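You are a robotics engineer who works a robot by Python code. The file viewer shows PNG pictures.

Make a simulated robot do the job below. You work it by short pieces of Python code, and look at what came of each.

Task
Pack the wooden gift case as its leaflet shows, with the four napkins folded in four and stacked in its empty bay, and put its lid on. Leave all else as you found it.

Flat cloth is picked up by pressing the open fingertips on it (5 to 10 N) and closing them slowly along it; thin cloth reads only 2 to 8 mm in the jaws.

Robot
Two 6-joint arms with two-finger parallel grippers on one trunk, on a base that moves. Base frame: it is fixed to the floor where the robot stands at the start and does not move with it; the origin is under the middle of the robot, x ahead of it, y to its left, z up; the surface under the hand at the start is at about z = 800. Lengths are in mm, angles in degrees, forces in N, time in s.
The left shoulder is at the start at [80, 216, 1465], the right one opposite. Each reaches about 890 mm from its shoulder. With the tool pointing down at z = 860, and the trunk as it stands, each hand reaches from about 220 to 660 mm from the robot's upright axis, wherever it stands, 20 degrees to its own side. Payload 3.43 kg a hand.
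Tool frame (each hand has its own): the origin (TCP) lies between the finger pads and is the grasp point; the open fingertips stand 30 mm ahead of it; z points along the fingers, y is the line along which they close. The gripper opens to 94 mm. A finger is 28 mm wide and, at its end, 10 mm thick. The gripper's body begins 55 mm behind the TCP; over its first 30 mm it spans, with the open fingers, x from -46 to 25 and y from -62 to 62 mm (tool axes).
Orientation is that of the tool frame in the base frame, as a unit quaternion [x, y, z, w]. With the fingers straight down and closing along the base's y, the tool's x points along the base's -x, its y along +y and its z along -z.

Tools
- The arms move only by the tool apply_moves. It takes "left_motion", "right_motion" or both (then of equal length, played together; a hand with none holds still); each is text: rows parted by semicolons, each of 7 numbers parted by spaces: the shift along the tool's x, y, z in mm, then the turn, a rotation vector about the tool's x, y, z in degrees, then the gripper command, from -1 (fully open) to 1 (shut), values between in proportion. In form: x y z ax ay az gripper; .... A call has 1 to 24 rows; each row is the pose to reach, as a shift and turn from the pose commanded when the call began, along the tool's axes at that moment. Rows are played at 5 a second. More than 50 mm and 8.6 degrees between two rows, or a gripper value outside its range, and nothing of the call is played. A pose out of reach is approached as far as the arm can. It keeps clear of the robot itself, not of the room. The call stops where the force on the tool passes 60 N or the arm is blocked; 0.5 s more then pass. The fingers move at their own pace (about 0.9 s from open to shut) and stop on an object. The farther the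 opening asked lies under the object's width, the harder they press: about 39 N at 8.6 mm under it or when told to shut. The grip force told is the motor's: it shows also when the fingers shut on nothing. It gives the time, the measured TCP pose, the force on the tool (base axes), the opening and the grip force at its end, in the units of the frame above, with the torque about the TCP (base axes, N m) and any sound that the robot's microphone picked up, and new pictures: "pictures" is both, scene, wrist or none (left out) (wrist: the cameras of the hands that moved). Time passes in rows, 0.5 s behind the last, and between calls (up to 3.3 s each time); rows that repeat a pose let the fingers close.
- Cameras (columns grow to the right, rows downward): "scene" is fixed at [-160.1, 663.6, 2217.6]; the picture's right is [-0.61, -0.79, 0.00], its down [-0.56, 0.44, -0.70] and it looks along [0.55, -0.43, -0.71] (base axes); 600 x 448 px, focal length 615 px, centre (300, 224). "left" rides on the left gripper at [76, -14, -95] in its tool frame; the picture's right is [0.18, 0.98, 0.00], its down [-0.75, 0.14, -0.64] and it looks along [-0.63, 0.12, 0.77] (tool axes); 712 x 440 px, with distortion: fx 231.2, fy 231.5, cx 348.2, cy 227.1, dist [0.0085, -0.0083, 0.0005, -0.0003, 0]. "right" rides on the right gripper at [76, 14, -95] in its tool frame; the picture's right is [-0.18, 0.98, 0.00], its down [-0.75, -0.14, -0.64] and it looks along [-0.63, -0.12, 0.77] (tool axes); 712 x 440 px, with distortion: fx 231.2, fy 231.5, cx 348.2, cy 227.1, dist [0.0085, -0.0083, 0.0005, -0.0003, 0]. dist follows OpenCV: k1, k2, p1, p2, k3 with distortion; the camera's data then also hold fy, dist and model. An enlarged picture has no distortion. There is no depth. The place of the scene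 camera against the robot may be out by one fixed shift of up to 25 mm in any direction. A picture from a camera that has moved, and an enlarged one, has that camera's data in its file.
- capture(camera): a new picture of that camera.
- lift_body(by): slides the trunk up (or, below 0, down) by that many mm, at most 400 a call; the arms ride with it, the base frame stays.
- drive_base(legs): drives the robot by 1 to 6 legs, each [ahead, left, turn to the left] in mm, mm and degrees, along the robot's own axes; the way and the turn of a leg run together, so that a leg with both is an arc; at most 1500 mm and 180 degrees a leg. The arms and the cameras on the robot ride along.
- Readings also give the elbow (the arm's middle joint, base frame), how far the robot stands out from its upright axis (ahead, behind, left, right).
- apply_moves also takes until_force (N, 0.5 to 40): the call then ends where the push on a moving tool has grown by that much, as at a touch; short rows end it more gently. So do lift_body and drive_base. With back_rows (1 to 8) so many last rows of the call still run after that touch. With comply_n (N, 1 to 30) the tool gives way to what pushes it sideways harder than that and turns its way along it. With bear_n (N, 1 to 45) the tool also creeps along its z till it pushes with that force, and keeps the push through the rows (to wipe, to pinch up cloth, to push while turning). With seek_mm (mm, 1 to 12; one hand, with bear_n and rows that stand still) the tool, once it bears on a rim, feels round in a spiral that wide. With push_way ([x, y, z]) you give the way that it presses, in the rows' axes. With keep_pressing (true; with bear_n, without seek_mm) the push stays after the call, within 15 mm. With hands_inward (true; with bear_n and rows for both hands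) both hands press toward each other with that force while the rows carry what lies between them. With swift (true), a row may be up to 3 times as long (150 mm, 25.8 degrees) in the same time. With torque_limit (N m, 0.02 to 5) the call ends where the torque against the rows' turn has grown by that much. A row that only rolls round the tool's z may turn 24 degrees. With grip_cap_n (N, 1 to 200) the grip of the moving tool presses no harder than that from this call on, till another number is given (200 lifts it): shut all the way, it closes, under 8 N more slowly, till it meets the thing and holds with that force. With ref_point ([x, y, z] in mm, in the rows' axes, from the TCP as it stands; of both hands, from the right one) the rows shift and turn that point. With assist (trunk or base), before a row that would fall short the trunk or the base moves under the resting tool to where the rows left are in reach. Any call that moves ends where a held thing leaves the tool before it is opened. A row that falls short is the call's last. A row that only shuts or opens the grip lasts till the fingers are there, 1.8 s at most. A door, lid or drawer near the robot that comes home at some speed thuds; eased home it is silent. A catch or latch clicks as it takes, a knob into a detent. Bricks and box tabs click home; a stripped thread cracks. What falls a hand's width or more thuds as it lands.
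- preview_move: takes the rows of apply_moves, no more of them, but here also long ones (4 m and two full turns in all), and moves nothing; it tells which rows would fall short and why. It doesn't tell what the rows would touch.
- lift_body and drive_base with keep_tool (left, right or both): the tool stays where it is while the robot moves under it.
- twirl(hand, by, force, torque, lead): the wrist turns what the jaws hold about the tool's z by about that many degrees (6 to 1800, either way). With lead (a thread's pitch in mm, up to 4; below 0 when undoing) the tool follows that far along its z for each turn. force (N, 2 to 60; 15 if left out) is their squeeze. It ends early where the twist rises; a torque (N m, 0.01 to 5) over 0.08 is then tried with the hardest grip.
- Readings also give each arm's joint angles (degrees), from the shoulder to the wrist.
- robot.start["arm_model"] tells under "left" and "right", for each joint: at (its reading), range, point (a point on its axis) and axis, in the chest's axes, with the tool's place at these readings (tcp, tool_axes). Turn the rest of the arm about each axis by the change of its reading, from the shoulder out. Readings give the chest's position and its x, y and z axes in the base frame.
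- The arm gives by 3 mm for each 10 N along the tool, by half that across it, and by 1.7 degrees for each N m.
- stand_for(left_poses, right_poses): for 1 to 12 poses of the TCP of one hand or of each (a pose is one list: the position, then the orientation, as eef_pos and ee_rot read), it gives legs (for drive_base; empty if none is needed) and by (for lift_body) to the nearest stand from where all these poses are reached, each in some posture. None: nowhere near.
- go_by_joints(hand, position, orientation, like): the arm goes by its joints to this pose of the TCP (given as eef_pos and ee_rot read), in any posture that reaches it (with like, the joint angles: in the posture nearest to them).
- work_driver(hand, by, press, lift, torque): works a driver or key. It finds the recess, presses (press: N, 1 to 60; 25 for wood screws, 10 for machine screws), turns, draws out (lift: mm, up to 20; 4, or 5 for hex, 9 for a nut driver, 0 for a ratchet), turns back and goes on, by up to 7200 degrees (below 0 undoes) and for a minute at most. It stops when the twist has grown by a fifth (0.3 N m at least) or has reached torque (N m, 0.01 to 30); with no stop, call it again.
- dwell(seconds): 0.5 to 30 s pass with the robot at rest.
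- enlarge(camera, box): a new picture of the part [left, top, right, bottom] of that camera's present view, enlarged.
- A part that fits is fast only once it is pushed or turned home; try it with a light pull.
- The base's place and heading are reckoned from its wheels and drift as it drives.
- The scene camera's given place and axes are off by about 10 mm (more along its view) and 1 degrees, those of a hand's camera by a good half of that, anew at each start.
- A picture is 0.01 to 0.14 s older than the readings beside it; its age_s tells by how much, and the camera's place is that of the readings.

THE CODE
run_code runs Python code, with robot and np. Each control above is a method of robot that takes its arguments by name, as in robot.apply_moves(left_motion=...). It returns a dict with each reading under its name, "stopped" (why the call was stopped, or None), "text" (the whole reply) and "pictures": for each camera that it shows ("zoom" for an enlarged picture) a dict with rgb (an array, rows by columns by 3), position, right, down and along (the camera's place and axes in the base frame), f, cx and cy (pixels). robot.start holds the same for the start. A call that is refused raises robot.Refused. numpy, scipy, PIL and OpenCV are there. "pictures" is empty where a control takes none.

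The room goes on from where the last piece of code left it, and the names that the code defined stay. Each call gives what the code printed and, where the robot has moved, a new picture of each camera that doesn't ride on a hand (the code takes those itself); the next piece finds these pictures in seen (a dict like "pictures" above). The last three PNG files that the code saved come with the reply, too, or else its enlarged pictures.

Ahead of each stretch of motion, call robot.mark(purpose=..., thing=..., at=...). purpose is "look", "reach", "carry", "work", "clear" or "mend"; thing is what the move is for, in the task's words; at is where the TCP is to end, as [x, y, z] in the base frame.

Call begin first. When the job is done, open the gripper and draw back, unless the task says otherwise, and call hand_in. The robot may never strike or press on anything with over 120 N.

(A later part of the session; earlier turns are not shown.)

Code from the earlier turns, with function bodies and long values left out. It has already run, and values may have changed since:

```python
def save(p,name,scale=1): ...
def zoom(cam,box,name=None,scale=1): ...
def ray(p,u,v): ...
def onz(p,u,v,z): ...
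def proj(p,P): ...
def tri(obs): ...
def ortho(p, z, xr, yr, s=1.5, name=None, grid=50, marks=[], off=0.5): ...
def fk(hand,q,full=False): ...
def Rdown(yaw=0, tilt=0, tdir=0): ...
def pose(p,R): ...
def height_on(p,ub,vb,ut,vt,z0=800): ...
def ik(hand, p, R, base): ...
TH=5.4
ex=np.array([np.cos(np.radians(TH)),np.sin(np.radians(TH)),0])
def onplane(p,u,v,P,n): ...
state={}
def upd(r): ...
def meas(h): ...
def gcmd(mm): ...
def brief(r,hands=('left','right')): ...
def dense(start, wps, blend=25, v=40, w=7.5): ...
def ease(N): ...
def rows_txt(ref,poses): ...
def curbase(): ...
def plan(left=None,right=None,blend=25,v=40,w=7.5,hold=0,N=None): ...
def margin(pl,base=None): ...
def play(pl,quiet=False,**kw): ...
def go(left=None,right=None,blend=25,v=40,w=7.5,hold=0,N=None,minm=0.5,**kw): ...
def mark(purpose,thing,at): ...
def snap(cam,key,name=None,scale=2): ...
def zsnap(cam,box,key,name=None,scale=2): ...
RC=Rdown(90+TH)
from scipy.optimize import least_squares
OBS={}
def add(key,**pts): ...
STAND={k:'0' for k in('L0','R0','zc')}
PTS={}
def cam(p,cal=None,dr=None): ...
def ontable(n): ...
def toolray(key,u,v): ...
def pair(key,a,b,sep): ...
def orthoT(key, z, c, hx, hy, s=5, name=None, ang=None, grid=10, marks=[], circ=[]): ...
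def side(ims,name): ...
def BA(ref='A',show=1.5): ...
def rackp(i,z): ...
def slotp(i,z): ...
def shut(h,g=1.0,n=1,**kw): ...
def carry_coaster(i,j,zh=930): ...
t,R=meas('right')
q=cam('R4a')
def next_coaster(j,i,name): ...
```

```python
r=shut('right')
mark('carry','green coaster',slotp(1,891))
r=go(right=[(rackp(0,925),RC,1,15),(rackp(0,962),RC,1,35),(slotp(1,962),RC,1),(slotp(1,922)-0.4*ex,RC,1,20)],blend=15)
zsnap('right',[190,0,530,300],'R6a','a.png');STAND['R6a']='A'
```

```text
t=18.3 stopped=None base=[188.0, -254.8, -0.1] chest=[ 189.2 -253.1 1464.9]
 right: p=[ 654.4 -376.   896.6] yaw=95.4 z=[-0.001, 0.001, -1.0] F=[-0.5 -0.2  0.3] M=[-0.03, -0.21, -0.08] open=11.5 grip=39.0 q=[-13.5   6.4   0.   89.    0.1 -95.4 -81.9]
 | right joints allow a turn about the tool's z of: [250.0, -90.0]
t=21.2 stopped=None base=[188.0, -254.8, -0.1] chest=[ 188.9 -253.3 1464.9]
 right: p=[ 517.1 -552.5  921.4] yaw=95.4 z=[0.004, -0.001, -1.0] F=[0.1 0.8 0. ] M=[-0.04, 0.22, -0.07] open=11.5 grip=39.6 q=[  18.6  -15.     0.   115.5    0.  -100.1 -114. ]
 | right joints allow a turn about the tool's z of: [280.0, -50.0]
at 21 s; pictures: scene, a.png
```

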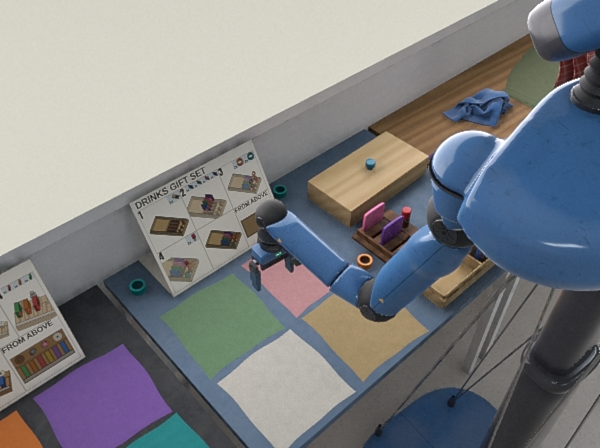

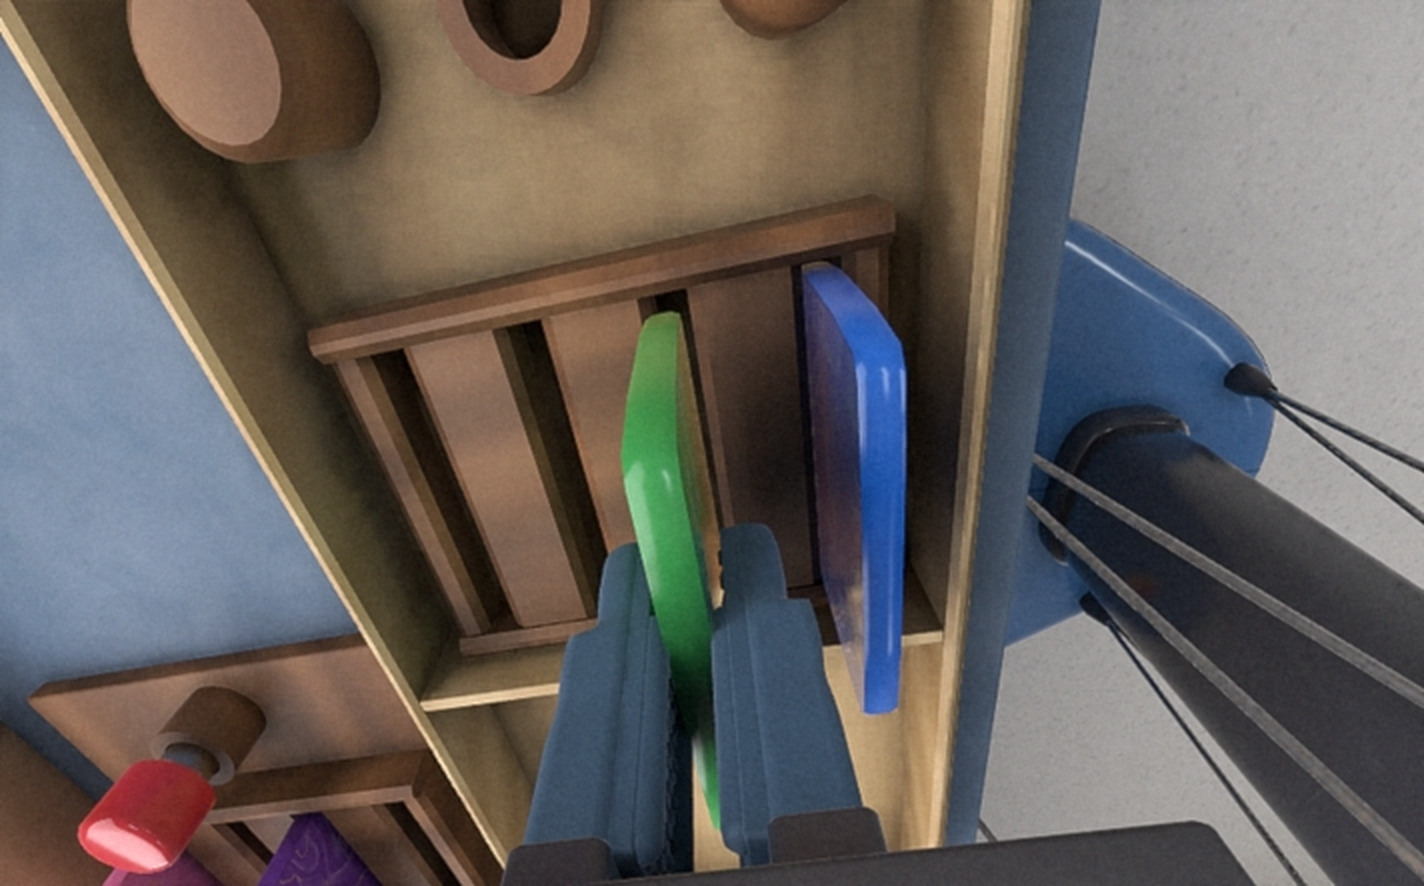

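```python
def seat(j):
    r=go(right=[(slotp(j,889)-0.4*ex,RC,1)],v=6,until_force=7)
    assert meas('right')[0][2]<893,'not home'
seat(1)
r=next_coaster(1,3,('green coaster','pink coaster'))
zsnap('right',[190,0,530,300],'R7a','a.png');STAND['R7a']='A'
assert np.linalg.norm(state['right_force'])<6
r=shut('right')
mark('carry','pink coaster',slotp(2,891))
r=carry_coaster(3,2,922)
zsnap('right',[190,0,530,300],'R8a','b.png');STAND['R8a']='A'
```

```text
t=22.9 stopped=None base=[188.0, -254.8, -0.1] chest=[ 188.7 -252.9 1465.1]
 right: p=[ 517.8 -552.4  890.7] yaw=95.3 z=[0.004, -0.001, -1.0] F=[-1.2 -0.3  4.3] M=[-0.1, -0.02, -0.06] open=11.5 grip=39.1 q=[  18.6  -14.9    0.   109.9    0.1  -94.7 -114. ]
 | right joints allow a turn about the tool's z of: [280.0, -50.0]
t=24.6 stopped=None base=[188.0, -254.8, -0.1] chest=[ 189.2 -253.1 1465. ]
 right: p=[ 518.  -552.4  890.4] yaw=95.4 z=[0.003, 0.0, -1.0] F=[-1.  -0.2  0.5] M=[-0.2, -0.27, 0.07] open=25.5 grip=0.0 q=[  18.6  -14.9    0.   109.8    0.1  -94.7 -114. ]
 | right joints allow a turn about the tool's z of: [280.0, -50.0]
t=27.9 stopped=None base=[188.0, -254.8, -0.1] chest=[ 189.6 -252.9 1464.9]
 right: p=[ 768.6 -366.2  894. ] yaw=95.4 z=[-0.004, 0.001, -1.0] F=[-2.   0.  -0.4] M=[-0.26, -0.43, 0.09] open=25.5 grip=0.1 q=[-11.6  26.8   0.   59.3   0.1 -86.3 -83.8]
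 | right joints allow a turn about the tool's z of: [250.0, -80.0]
t=28.7 stopped=None base=[188.0, -254.8, -0.1] chest=[ 189.3 -253.1 1464.9]
 right: p=[ 768.2 -366.4  894.2] yaw=95.4 z=[-0.004, 0.001, -1.0] F=[-0.7  0.5 -0.5] M=[-0.39, -0.14, -0.07] open=11.5 grip=39.6 q=[-11.6  26.7   0.   59.4   0.1 -86.3 -83.8]
 | right joints allow a turn about the tool's z of: [250.0, -80.0]
t=32.3 stopped=None base=[188.0, -254.8, -0.1] chest=[ 189.1 -253.2 1464.9]
 right: p=[ 555.6 -549.1  921.7] yaw=95.4 z=[-0.0, 0.003, -1.0] F=[-1.3 -0.3 -0.3] M=[-0.01, -0.32, 0.11] open=11.5 grip=38.7 q=[  15.7   -9.1    0.   110.3    0.1 -101.3 -111. ]
 | right joints allow a turn about the tool's z of: [280.0, -60.0]
at 32 s; pictures: scene, a.png, b.png
```

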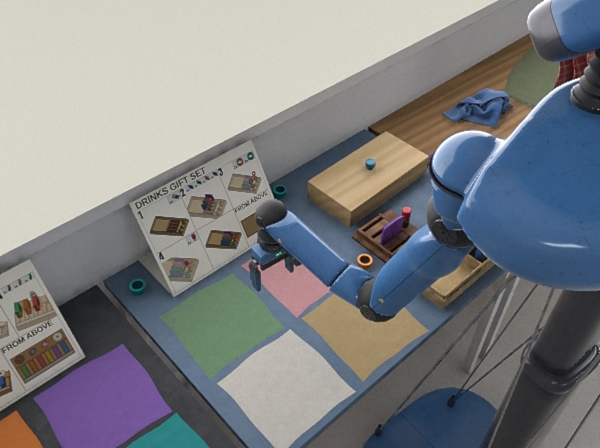

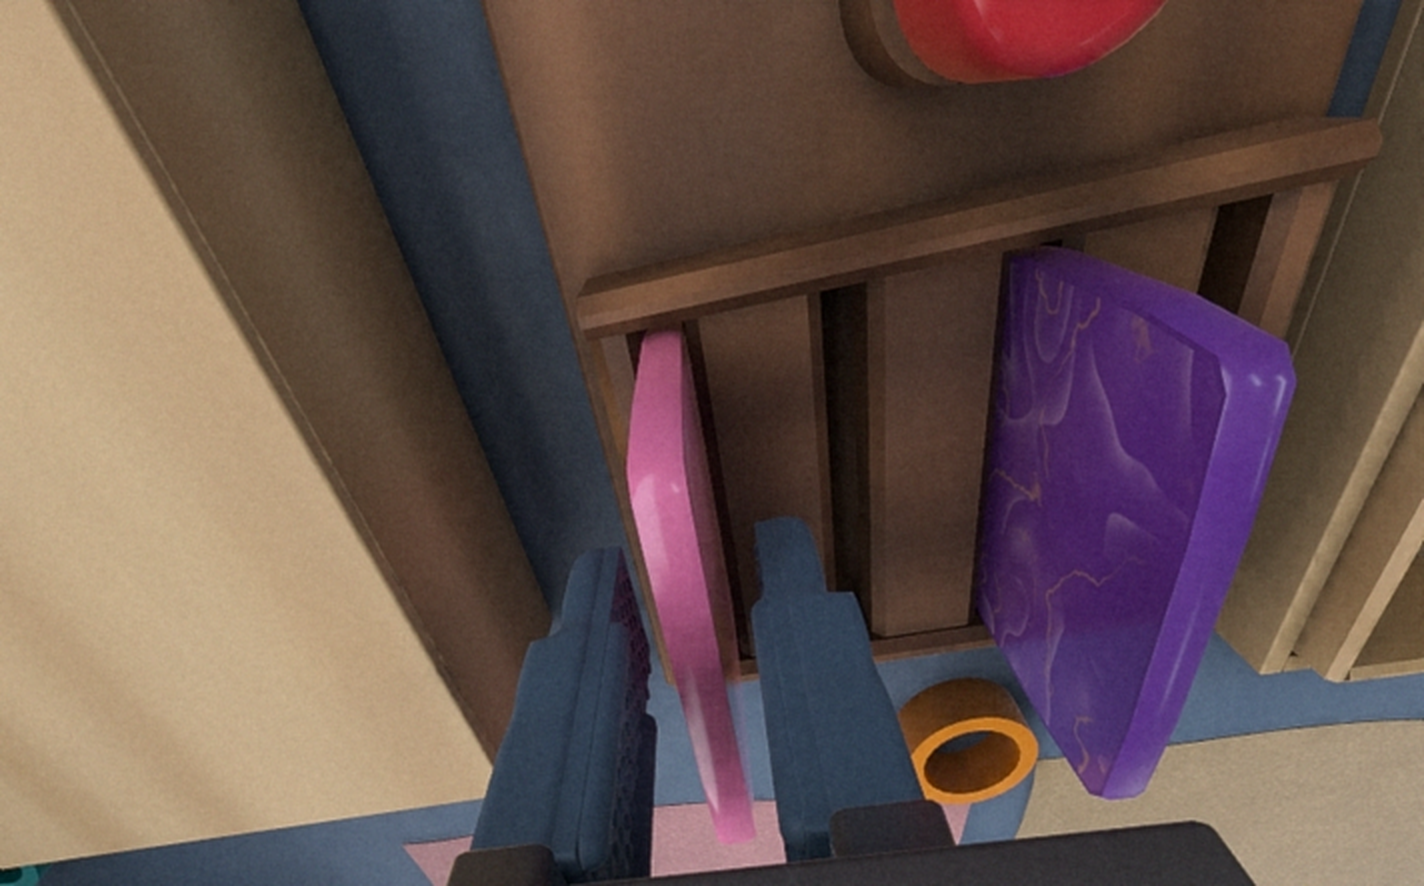

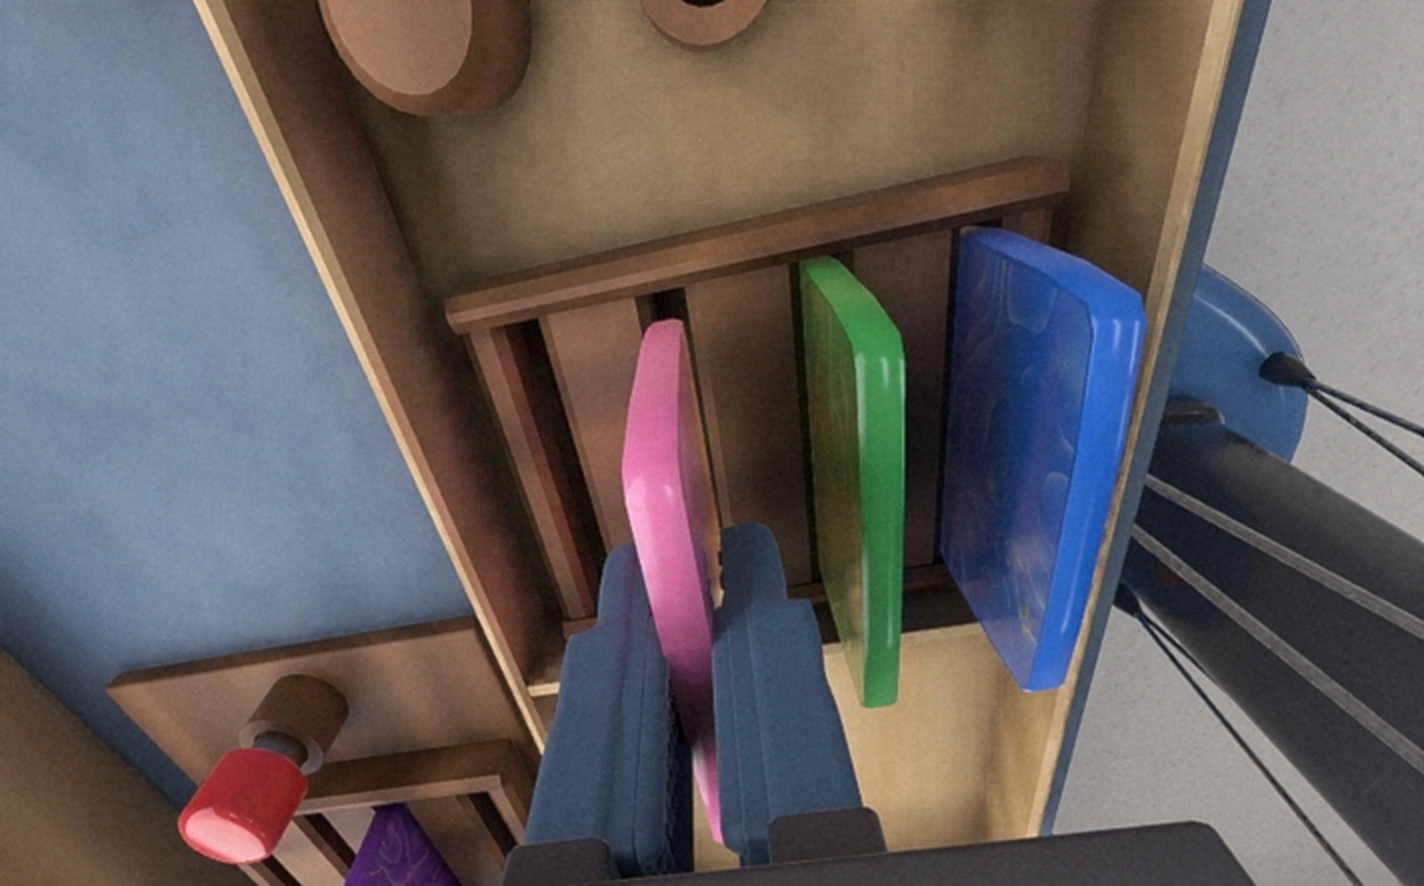

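```python
def seat(j,zg):
    r=go(right=[(slotp(j,zg-7.5)-0.2*ex,RC,1)],v=6,until_force=7)
    assert meas('right')[0][2]<zg-3.5,'not home'
seat(2,894.2)
r=next_coaster(2,1,('pink coaster','purple coaster'))
assert np.linalg.norm(state['right_force'])<6
r=shut('right');zg=meas('right')[0][2]
mark('carry','purple coaster',slotp(3,891))
r=go(right=[(rackp(1,925),RC,1,15),(rackp(1,970),RC,1,35),(slotp(3,965),RC,1),(slotp(3,922),RC,1,20)],blend=15)
zsnap('right',[190,0,530,300],'R9a','a.png');STAND['R9a']='A'
```

```text
t=34.3 stopped=None base=[188.0, -254.8, -0.1] chest=[ 188.6 -253.  1465. ]
 right: p=[ 556.  -548.8  888.2] yaw=95.4 z=[-0.0, 0.003, -1.0] F=[0.4 0.4 3.2] M=[-0.21, 0.17, 0.1] open=11.5 grip=39.1 q=[  15.6   -9.1    0.   104.3    0.   -95.3 -110.9]
 | right joints allow a turn about the tool's z of: [280.0, -60.0]
t=35.1 stopped=None base=[188.0, -254.8, -0.1] chest=[ 189.4 -253.2 1464.8]
 right: p=[ 556.5 -548.8  886.8] yaw=95.4 z=[-0.0, 0.003, -1.0] F=[ 0.4  0.6 -0.5] M=[-0.16, 0.12, 0.1] open=25.5 grip=0.1 q=[  15.5   -9.2    0.   104.2    0.   -95.  -110.9]
 | right joints allow a turn about the tool's z of: [280.0, -60.0]
t=38.0 stopped=None base=[188.0, -254.8, -0.1] chest=[ 189.4 -252.9 1464.9]
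 right: p=[ 692.8 -372.8  894.8] yaw=95.4 z=[-0.001, -0.004, -1.0] F=[ 0.4 -0.6 -0.4] M=[-0.15, 0.01, 0.0] open=25.5 grip=0.0 q=[-12.9  12.7   0.   80.5  -0.3 -93.3 -82.5]
 | right joints allow a turn about the tool's z of: [250.0, -90.0]
t=38.8 stopped=None base=[188.0, -254.8, -0.1] chest=[ 189.2 -253.1 1464.9]
 right: p=[ 692.4 -373.7  894.7] yaw=95.4 z=[0.0, -0.006, -1.0] F=[-0.2  0.7 -0.4] M=[-0.28, -0.04, -0.05] open=11.5 grip=39.2 q=[-12.8  12.6   0.   80.6  -0.3 -93.2 -82.6]
 | right joints allow a turn about the tool's z of: [250.0, -90.0]
t=41.6 stopped=None base=[188.0, -254.8, -0.1] chest=[ 189.  -253.4 1464.9]
 right: p=[ 593.2 -544.8  922. ] yaw=95.4 z=[0.0, -0.003, -1.0] F=[-0.6  1.4 -0.7] M=[-0.44, 0.06, -0.06] open=11.5 grip=38.9 q=[  13.    -3.6    0.   105.    -0.2 -101.3 -108.5]
 | right joints allow a turn about the tool's z of: [280.0, -60.0]
at 42 s; pictures: scene, a.png
```

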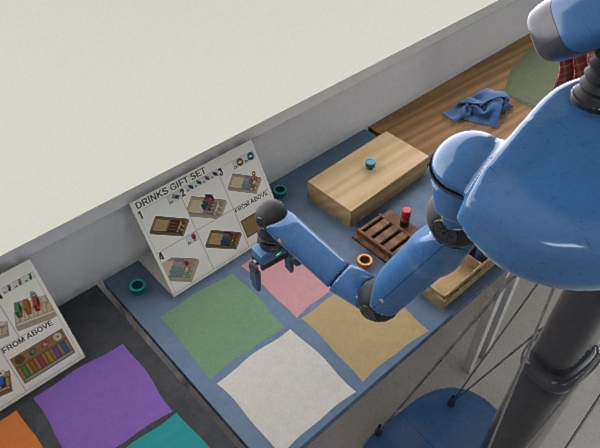

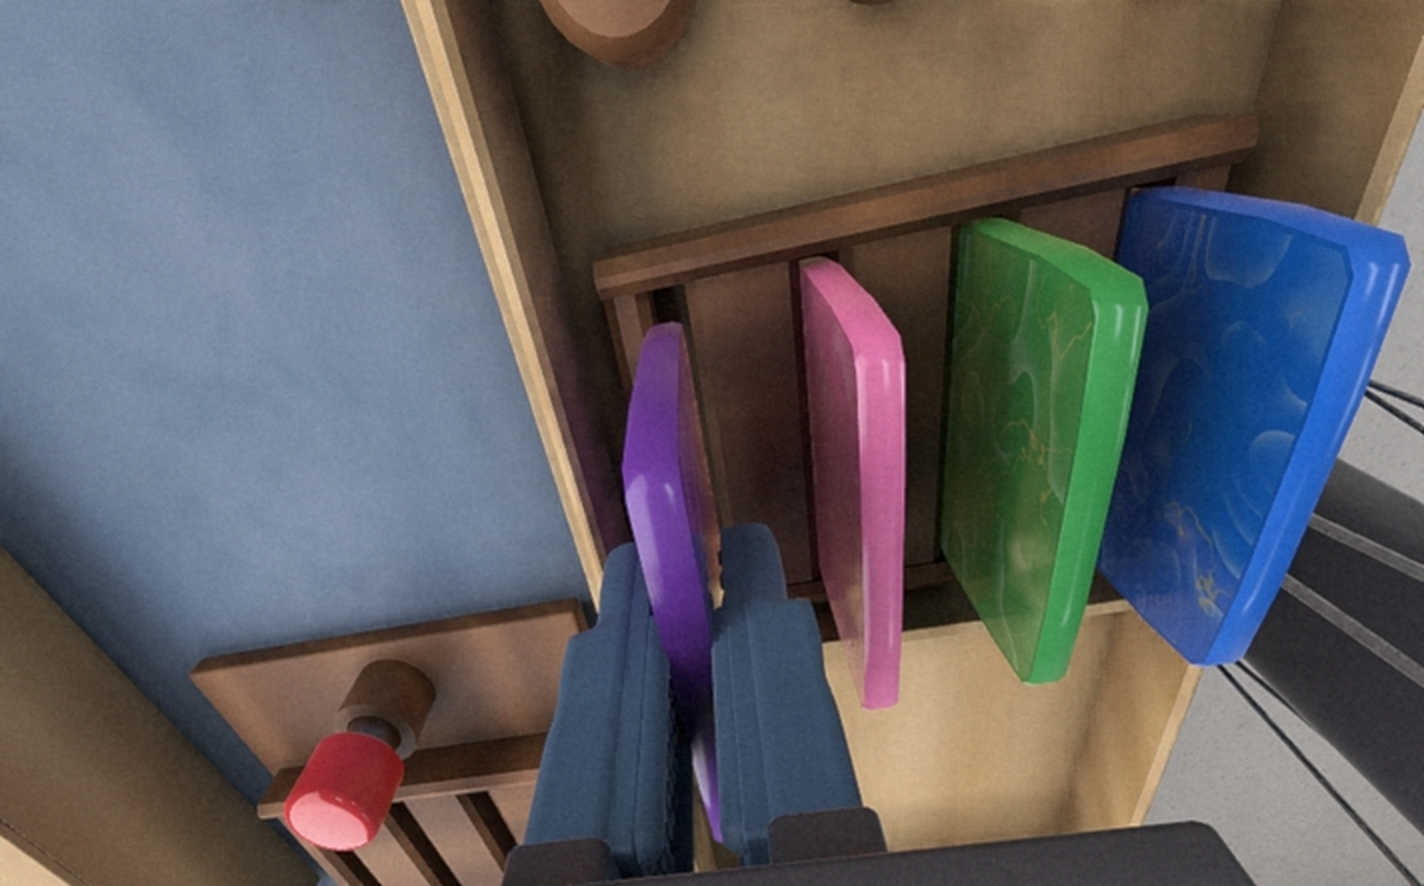

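```python
seat(3,zg)
add('zcase',or2=(465,135),stop=(0,0));del OBS[('zcase','stop')]
add('R1',or2=(594,482));add('R7a',or1=(975,761));add('zrack',stop=(789,220),or1=(320,778));add('L1a',stop=(215,494));add('R5a',stop=(137,135));add('R9a',stop=(329,820));add('R6a',stop=(127,842))
add('R4',post2=(272,66));add('R6a',post2=(205,52));del OBS[('R6a','post2')]
BA();print({k:np.round(PTS[k],1).tolist() for k in('post1','post2','sock','or1','or2','stop')})
orthoT('zcase',800,PTS['or2'],110,110,4,'a.png',marks=[PTS['or2']]);orthoT('R1',800,PTS['or2'],200,110,2.5,'b.png',marks=[PTS['or2']],grid=20)
print(height_on(cam('R1'),262/2,95/2,240/2,57/2), tri([(cam('R1'),190/2,56/2),(cam('R0'),133/2,447/2)]))
```

```text
t=43.5 stopped=None base=[188.0, -254.8, -0.1] chest=[ 188.6 -253.1 1464.9]
 right: p=[ 593.7 -545.5  888.7] yaw=95.4 z=[0.0, -0.006, -1.0] F=[ 0.7 -2.2  0.1] M=[0.26, -0.11, -0.1] open=11.5 grip=38.9 q=[  13.1   -3.6    0.    99.    -0.3  -95.2 -108.5]
 | right joints allow a turn about the tool's z of: [280.0, -60.0]
rms 0.71 zt 799.6 +- 0.8 {'0': [-2.17, 0.74, 0.12]}
left [5.88, -2.66, -8.96, -0.01, -0.05, 0.01] sd [0.61, 0.44, 0.7, 0.06, 0.1, 0.05]
right [2.38, -2.19, 2.37, 0.54, 0.2, 0.6] sd [0.5, 0.38, 0.64, 0.06, 0.12, 0.07]
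scene [-3.44, -23.41, -11.67, -0.31, 0.4, 0.78] sd [4.27, 4.0, 4.09, 0.13, 0.15, 0.09]
[('L0', 'lidTfl', [-0.8, 2.2]), ('L0', 'caseBfl', [0.7, -1.5]), ('L1', 'Gfl', [-1.6, -0.4]), ('R0', 'Tfl', [-3.1, -0.4]), ('R6a', 'stop', [-1.3, 0.7]), ('S1n', 'Gnr', [1.7, 0.1]), ('R1a', (14, 48.3, 30), [1.3, -1.1]), ('R1a', (-14, 48.3, 30), [0.9, -2.2]), ('R2f', (-14, -16.2, 30), [0.4, 1.7])]
{'post1': [490.9, -657.2, 849.5], 'post2': [600.2, -649.0, 846.9], 'sock': [544.7, -652.8, 831.2], 'or1': [678.1, -256.3, 820.4], 'or2': [689.0, -691.8, 822.0], 'stop': [720.5, -460.3, 877.1]}
(array([ 452.7, -769.8,  800. ]), array([ 439.6, -766.9,  803.2])) (array([ 430.5, -806.7,  780.3]), [0.7, 0.7])
at 43 s; pictures: scene, a.png, b.png
```

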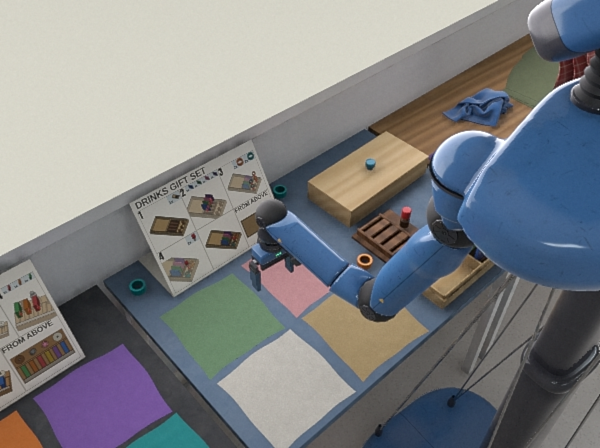

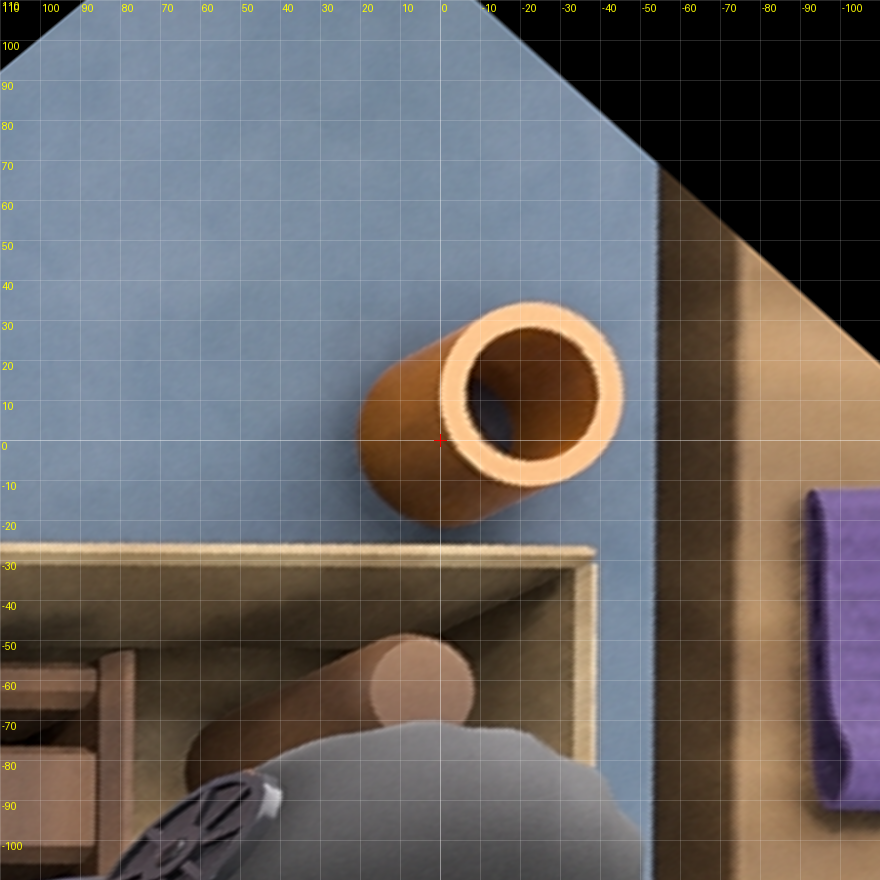

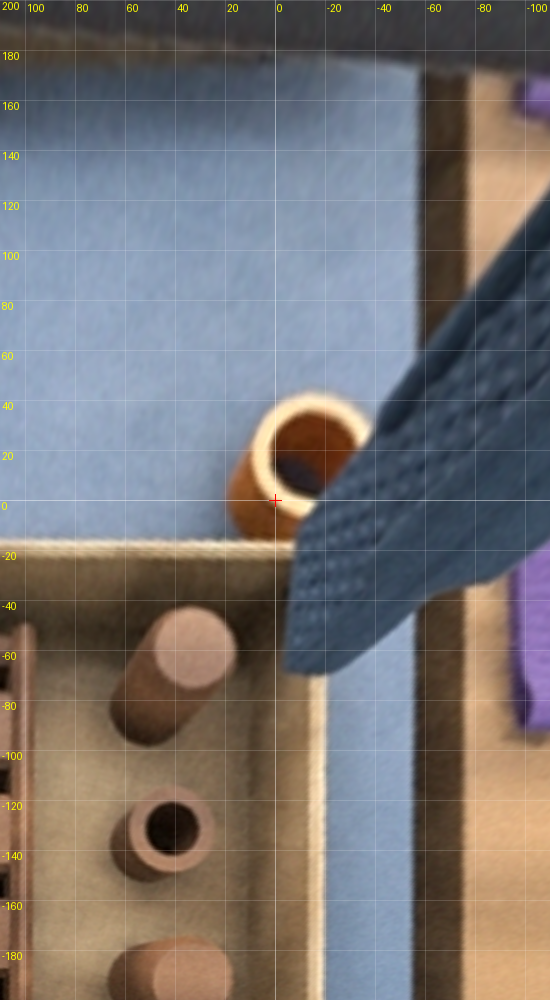

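```python
RD=Rdown(TH)
def at(p,z): return np.array([p[0],p[1],z],float)
mark('clear','purple coaster',slotp(3,945));shut('right',gcmd(25))
o2=PTS['or2'].copy()
mark('reach','orange ring',at(o2,840))
r=go(right=[(slotp(3,948),RC,gcmd(25),30),(at(o2,935),RD,gcmd(64)),(at(o2,895),RD,gcmd(64),25)],blend=20)
zsnap('right',[170,0,560,290],'R10a','a.png');STAND['R10a']='A';snap('right','R10','b.png');STAND['R10']='A'
```

```text
t=44.4 stopped=None base=[188.0, -254.7, -0.1] chest=[ 189.1 -253.  1464.9]
 right: p=[ 593.9 -544.7  887.5] yaw=95.3 z=[-0.003, -0.0, -1.0] F=[ 1.1 -1.4 -1.8] M=[0.31, -0.15, -0.1] open=25.5 grip=0.1 q=[  13.1   -3.6    0.    98.7    0.   -95.2 -108.5]
 | right joints allow a turn about the tool's z of: [280.0, -60.0]
t=48.3 stopped=None base=[188.0, -254.8, -0.1] chest=[ 189.1 -253.1 1464.9]
 right: p=[ 689.1 -691.8  895.6] yaw=5.4 z=[0.004, 0.008, -1.0] F=[ 0.  -0.8  0.5] M=[0.14, -0.02, -0.07] open=64.6 grip=0.1 q=[ 28.1  19.9   0.   70.3   0.5 -90.2 -33.5]
 | right joints allow a turn about the tool's z of: [200.0, -130.0]
at 48 s; pictures: scene, a.png, b.png
```

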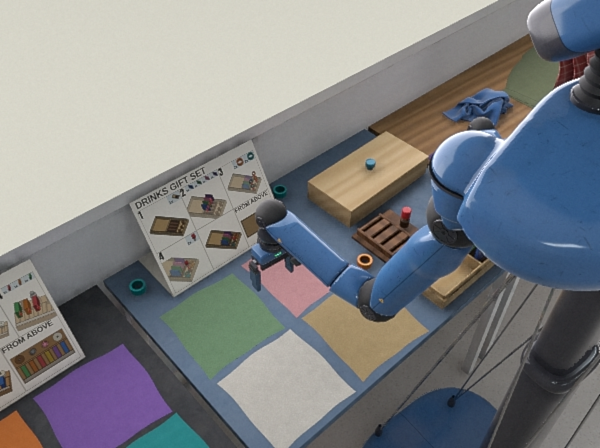

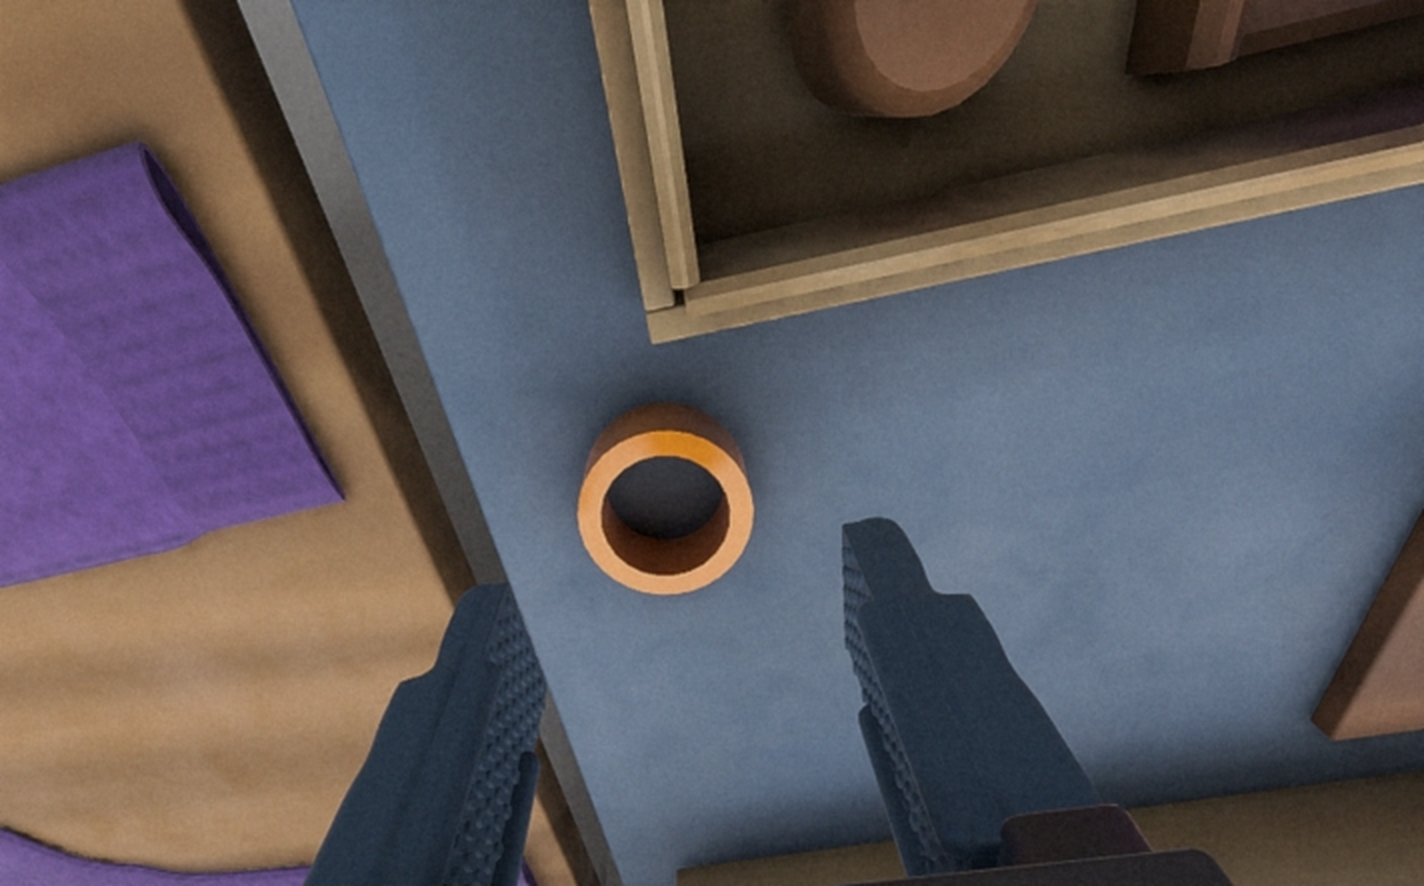

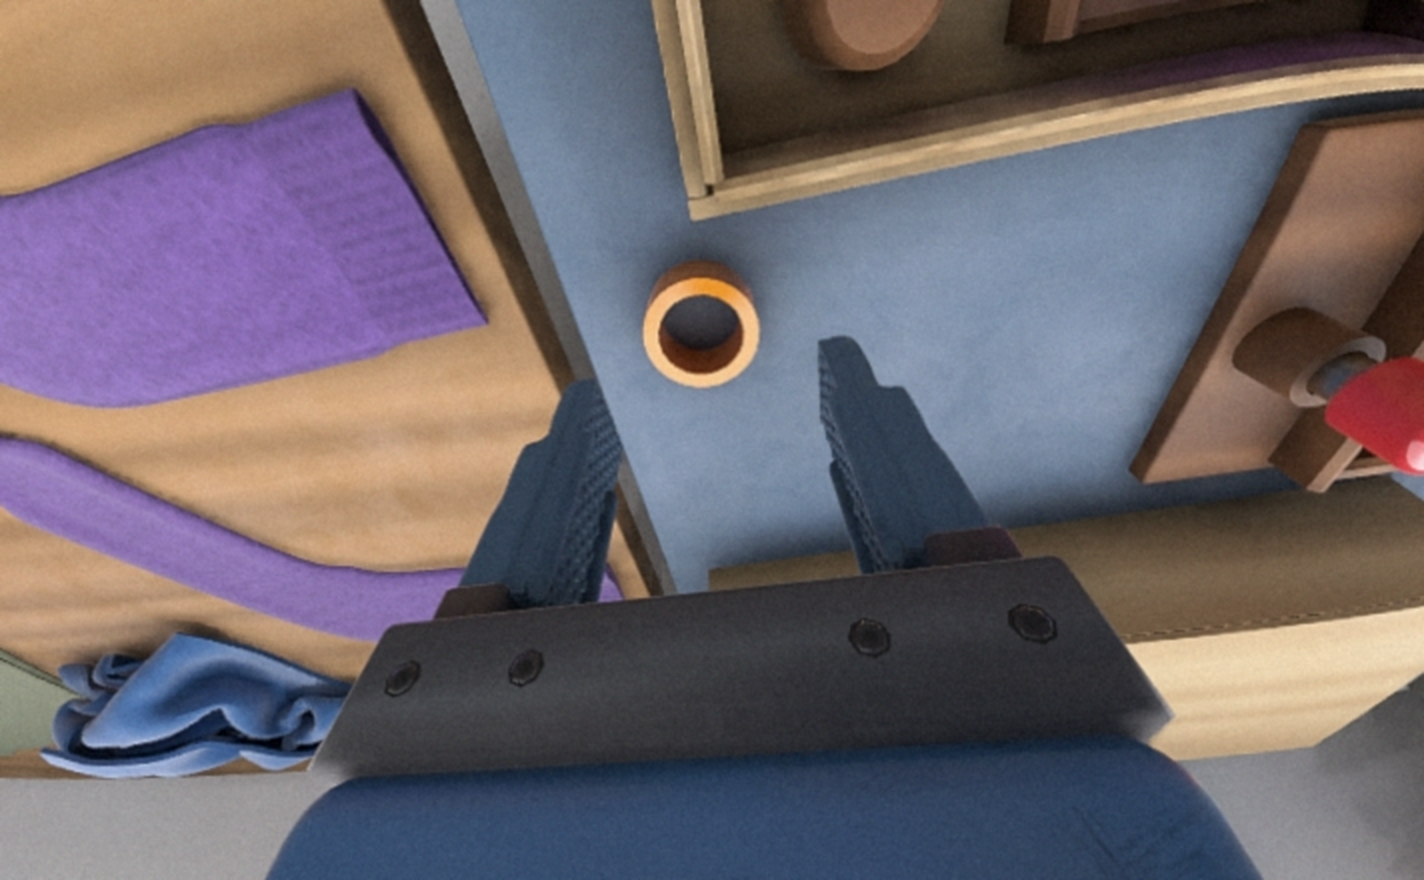

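```python
from scipy import ndimage as ndi
def circfit(key,c,z,r,span=3.0,arc=(0,360),it=3,fixr=False):
    p=cam(key) if isinstance(key,str) else key
    img=ndi.gaussian_filter(p['rgb'].astype(float),(1,1,0));c=np.array(c[:2],float)
    for k in range(it):
        A=np.radians(np.arange(arc[0],arc[1],4.));rr=r+np.arange(-span,span+.01,.1)
        P=np.stack([c[0]+np.cos(A)[:,None]*rr,c[1]+np.sin(A)[:,None]*rr,np.full((len(A),len(rr)),float(z))],-1)
        uv=proj(p,P)-.5
        V=np.stack([ndi.map_coordinates(img[...,j],[uv[...,1],uv[...,0]],order=1,mode='nearest') for j in range(3)],-1)
        G=np.linalg.norm(np.gradient(V,axis=1),axis=-1);i=G.argmax(1);g=G.max(1);ok=(g>0.3*np.median(g))&(i>0)&(i<len(rr)-1)
        pts=P[np.arange(len(A)),i][ok,:2]
        s=least_squares(lambda x:np.linalg.norm(pts-x[:2],axis=1)-(r if fixr else x[2]),[*c,r],loss='cauchy',f_scale=.3)
        c=s.x[:2];r=r if fixr else s.x[2];span=max(1.2,span*.6)
    return np.round(c,2).tolist(),round(float(r),2),round(float(np.median(np.abs(s.fun))),2),int(ok.sum())
for z in (820,822,824): print(z,circfit('R10a',o2,z,22.5),circfit('R10a',o2,z,16),circfit('zcase',o2,z,22.5))
for z in (846,848,850): print(z,'post2',circfit('R1a',[599,-647.5],z,12.5,2),circfit('R4',[599,-647.5],z,12.5,2),circfit('R6a',[599,-647.5],z,12.5,2,arc=(20,200)),circfit('R10a',[599,-647.5],z,12.5,2,arc=(-60,60),fixr=True),'post1',circfit('R1a',[491,-657.3],z,12.5,2))
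for z in (828,830,832): print(z,'sock',circfit('R1a',PTS['sock'],z,9.5,2),circfit('R4a',PTS['sock'],z,9.5,2,arc=(20,170)))
print(onz(cam('R10a'),665/2,402/2,799.8))
```

```text
820 ([690.96, -695.17], 22.59, 0.03, 90) ([690.93, -695.14], 16.57, 0.08, 90) ([690.2, -694.19], 22.57, 0.09, 90)
822 ([690.0, -695.09], 22.32, 0.01, 90) ([689.96, -695.06], 16.37, 0.08, 90) ([688.98, -692.26], 22.54, 0.1, 90)
824 ([689.03, -695.0], 22.05, 0.02, 90) ([689.0, -694.98], 16.17, 0.08, 90) ([687.74, -690.34], 22.51, 0.1, 90)
846 post2 ([601.47, -649.02], 12.82, 0.09, 83) ([601.48, -648.17], 12.85, 0.15, 87) ([601.05, -648.62], 13.24, 0.12, 42) ([599.78, -646.78], 12.5, 0.08, 30) post1 ([491.92, -658.46], 12.67, 0.09, 75)
848 post2 ([600.35, -648.32], 12.71, 0.1, 82) ([600.03, -648.05], 12.7, 0.11, 87) ([599.97, -648.38], 13.08, 0.16, 45) ([599.71, -647.38], 12.5, 0.01, 29) post1 ([491.85, -657.67], 12.56, 0.1, 75)
850 post2 ([599.24, -647.61], 12.59, 0.1, 82) ([598.6, -647.9], 12.56, 0.12, 87) ([598.91, -648.18], 12.91, 0.12, 44) ([599.66, -647.95], 12.5, 0.01, 29) post1 ([491.76, -656.88], 12.44, 0.08, 76)
828 sock ([546.52, -653.61], 9.7, 0.08, 90) ([546.43, -652.98], 9.81, 0.01, 38)
830 sock ([545.98, -652.92], 9.62, 0.09, 90) ([545.71, -652.82], 9.74, 0.03, 38)
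832 sock ([545.42, -652.24], 9.53, 0.09, 90) ([544.95, -652.63], 9.62, 0.07, 38)
[ 668.1 -693.   799.8]
at 48 s; pictures: none, as the robot has not moved
```

```python
POST2=np.array([599.6,-647.9,849]);POST1=np.array([491.8,-657.3,849]);SOCK=np.array([545.7,-652.6,830.5])
o2=np.array([690.7,-695.1,0])
r=go(right=[(at(o2,865),RD,gcmd(62)),(at(o2,840),RD,gcmd(58))],v=15,blend=10)
r=shut('right',grip_cap_n=25)
mark('carry','orange ring',at(POST2,860))
r=go(right=[(at(o2,905),RD,1,25),(at(POST2,905),RD,1,25),(at(POST2,896),RD,1,10)],blend=18)
zsnap('right',[230,80,480,300],'R11a','a.png');STAND['R11a']='A'
t,R=meas('right');zr_=t[2]-840+820.5
print(t,circfit('R11a',t,zr_,22.5),circfit('R11a',t,zr_,16.5))
```

```text
t=49.7 stopped=None base=[188.0, -254.8, -0.1] chest=[ 189.5 -253.3 1464.9]
 right: p=[ 690.9 -695.7  839.7] yaw=5.4 z=[0.0, -0.004, -1.0] F=[ 0.6 -1.3  1.8] M=[0.36, -0.07, -0.18] open=57.5 grip=0.1 q=[ 28.2  22.8   0.   55.5  -0.1 -78.2 -33.6]
 | right joints allow a turn about the tool's z of: [200.0, -130.0]
t=52.0 stopped=None base=[188.0, -254.8, -0.1] chest=[ 189.2 -253.2 1464.9]
 right: p=[ 691.1 -695.7  839.5] yaw=5.4 z=[-0.002, -0.004, -1.0] F=[ 1.5 -1.1  0.7] M=[0.17, 0.18, -0.23] open=0.0 grip=13.8 q=[ 28.1  23.    0.   55.2  -0.2 -78.1 -33.5]
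 | right joints allow a turn about the tool's z of: [200.0, -130.0]
t=54.2 stopped=None base=[188.0, -254.8, -0.1] chest=[ 189.5 -253.4 1464.9]
 right: p=[ 598.7 -647.7  895.9] yaw=5.4 z=[-0.002, -0.004, -1.0] F=[0.2 0.2 0.5] M=[0.1, -0.1, -0.2] open=0.0 grip=13.9 q=[ 28.3   2.9   0.   93.1  -0.2 -95.9 -33.8]
 | right joints allow a turn about the tool's z of: [200.0, -130.0]
[ 598.7 -647.7  895.9] ([597.36, -649.42], 23.29, 0.52, 63) ([593.63, -646.69], 14.16, 0.37, 41)
at 54 s; pictures: scene, a.png
```

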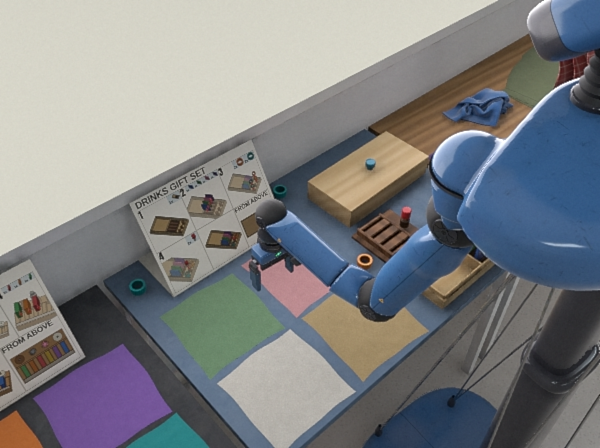

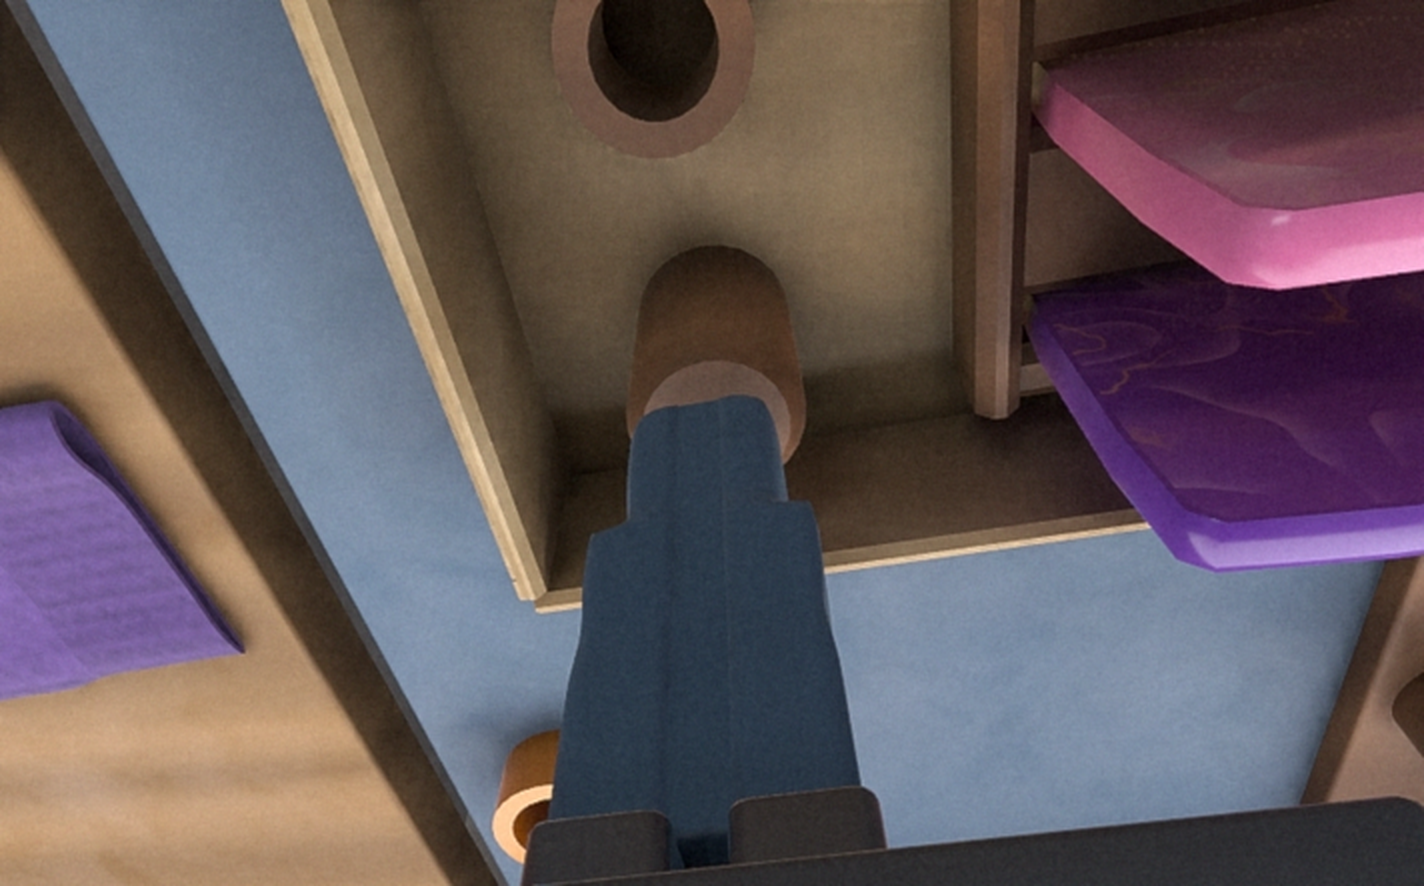

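```python
zsnap('right',[270,220,370,320],'R11b','a.png');STAND['R11b']='A';snap('right','R11','b.png');STAND['R11']='A'
orthoT('R11b',820.5,o2,70,70,6,'c.png',circ=[(o2,22.5)]);
```

```text
at 54 s; pictures: a.png, b.png, c.png
```

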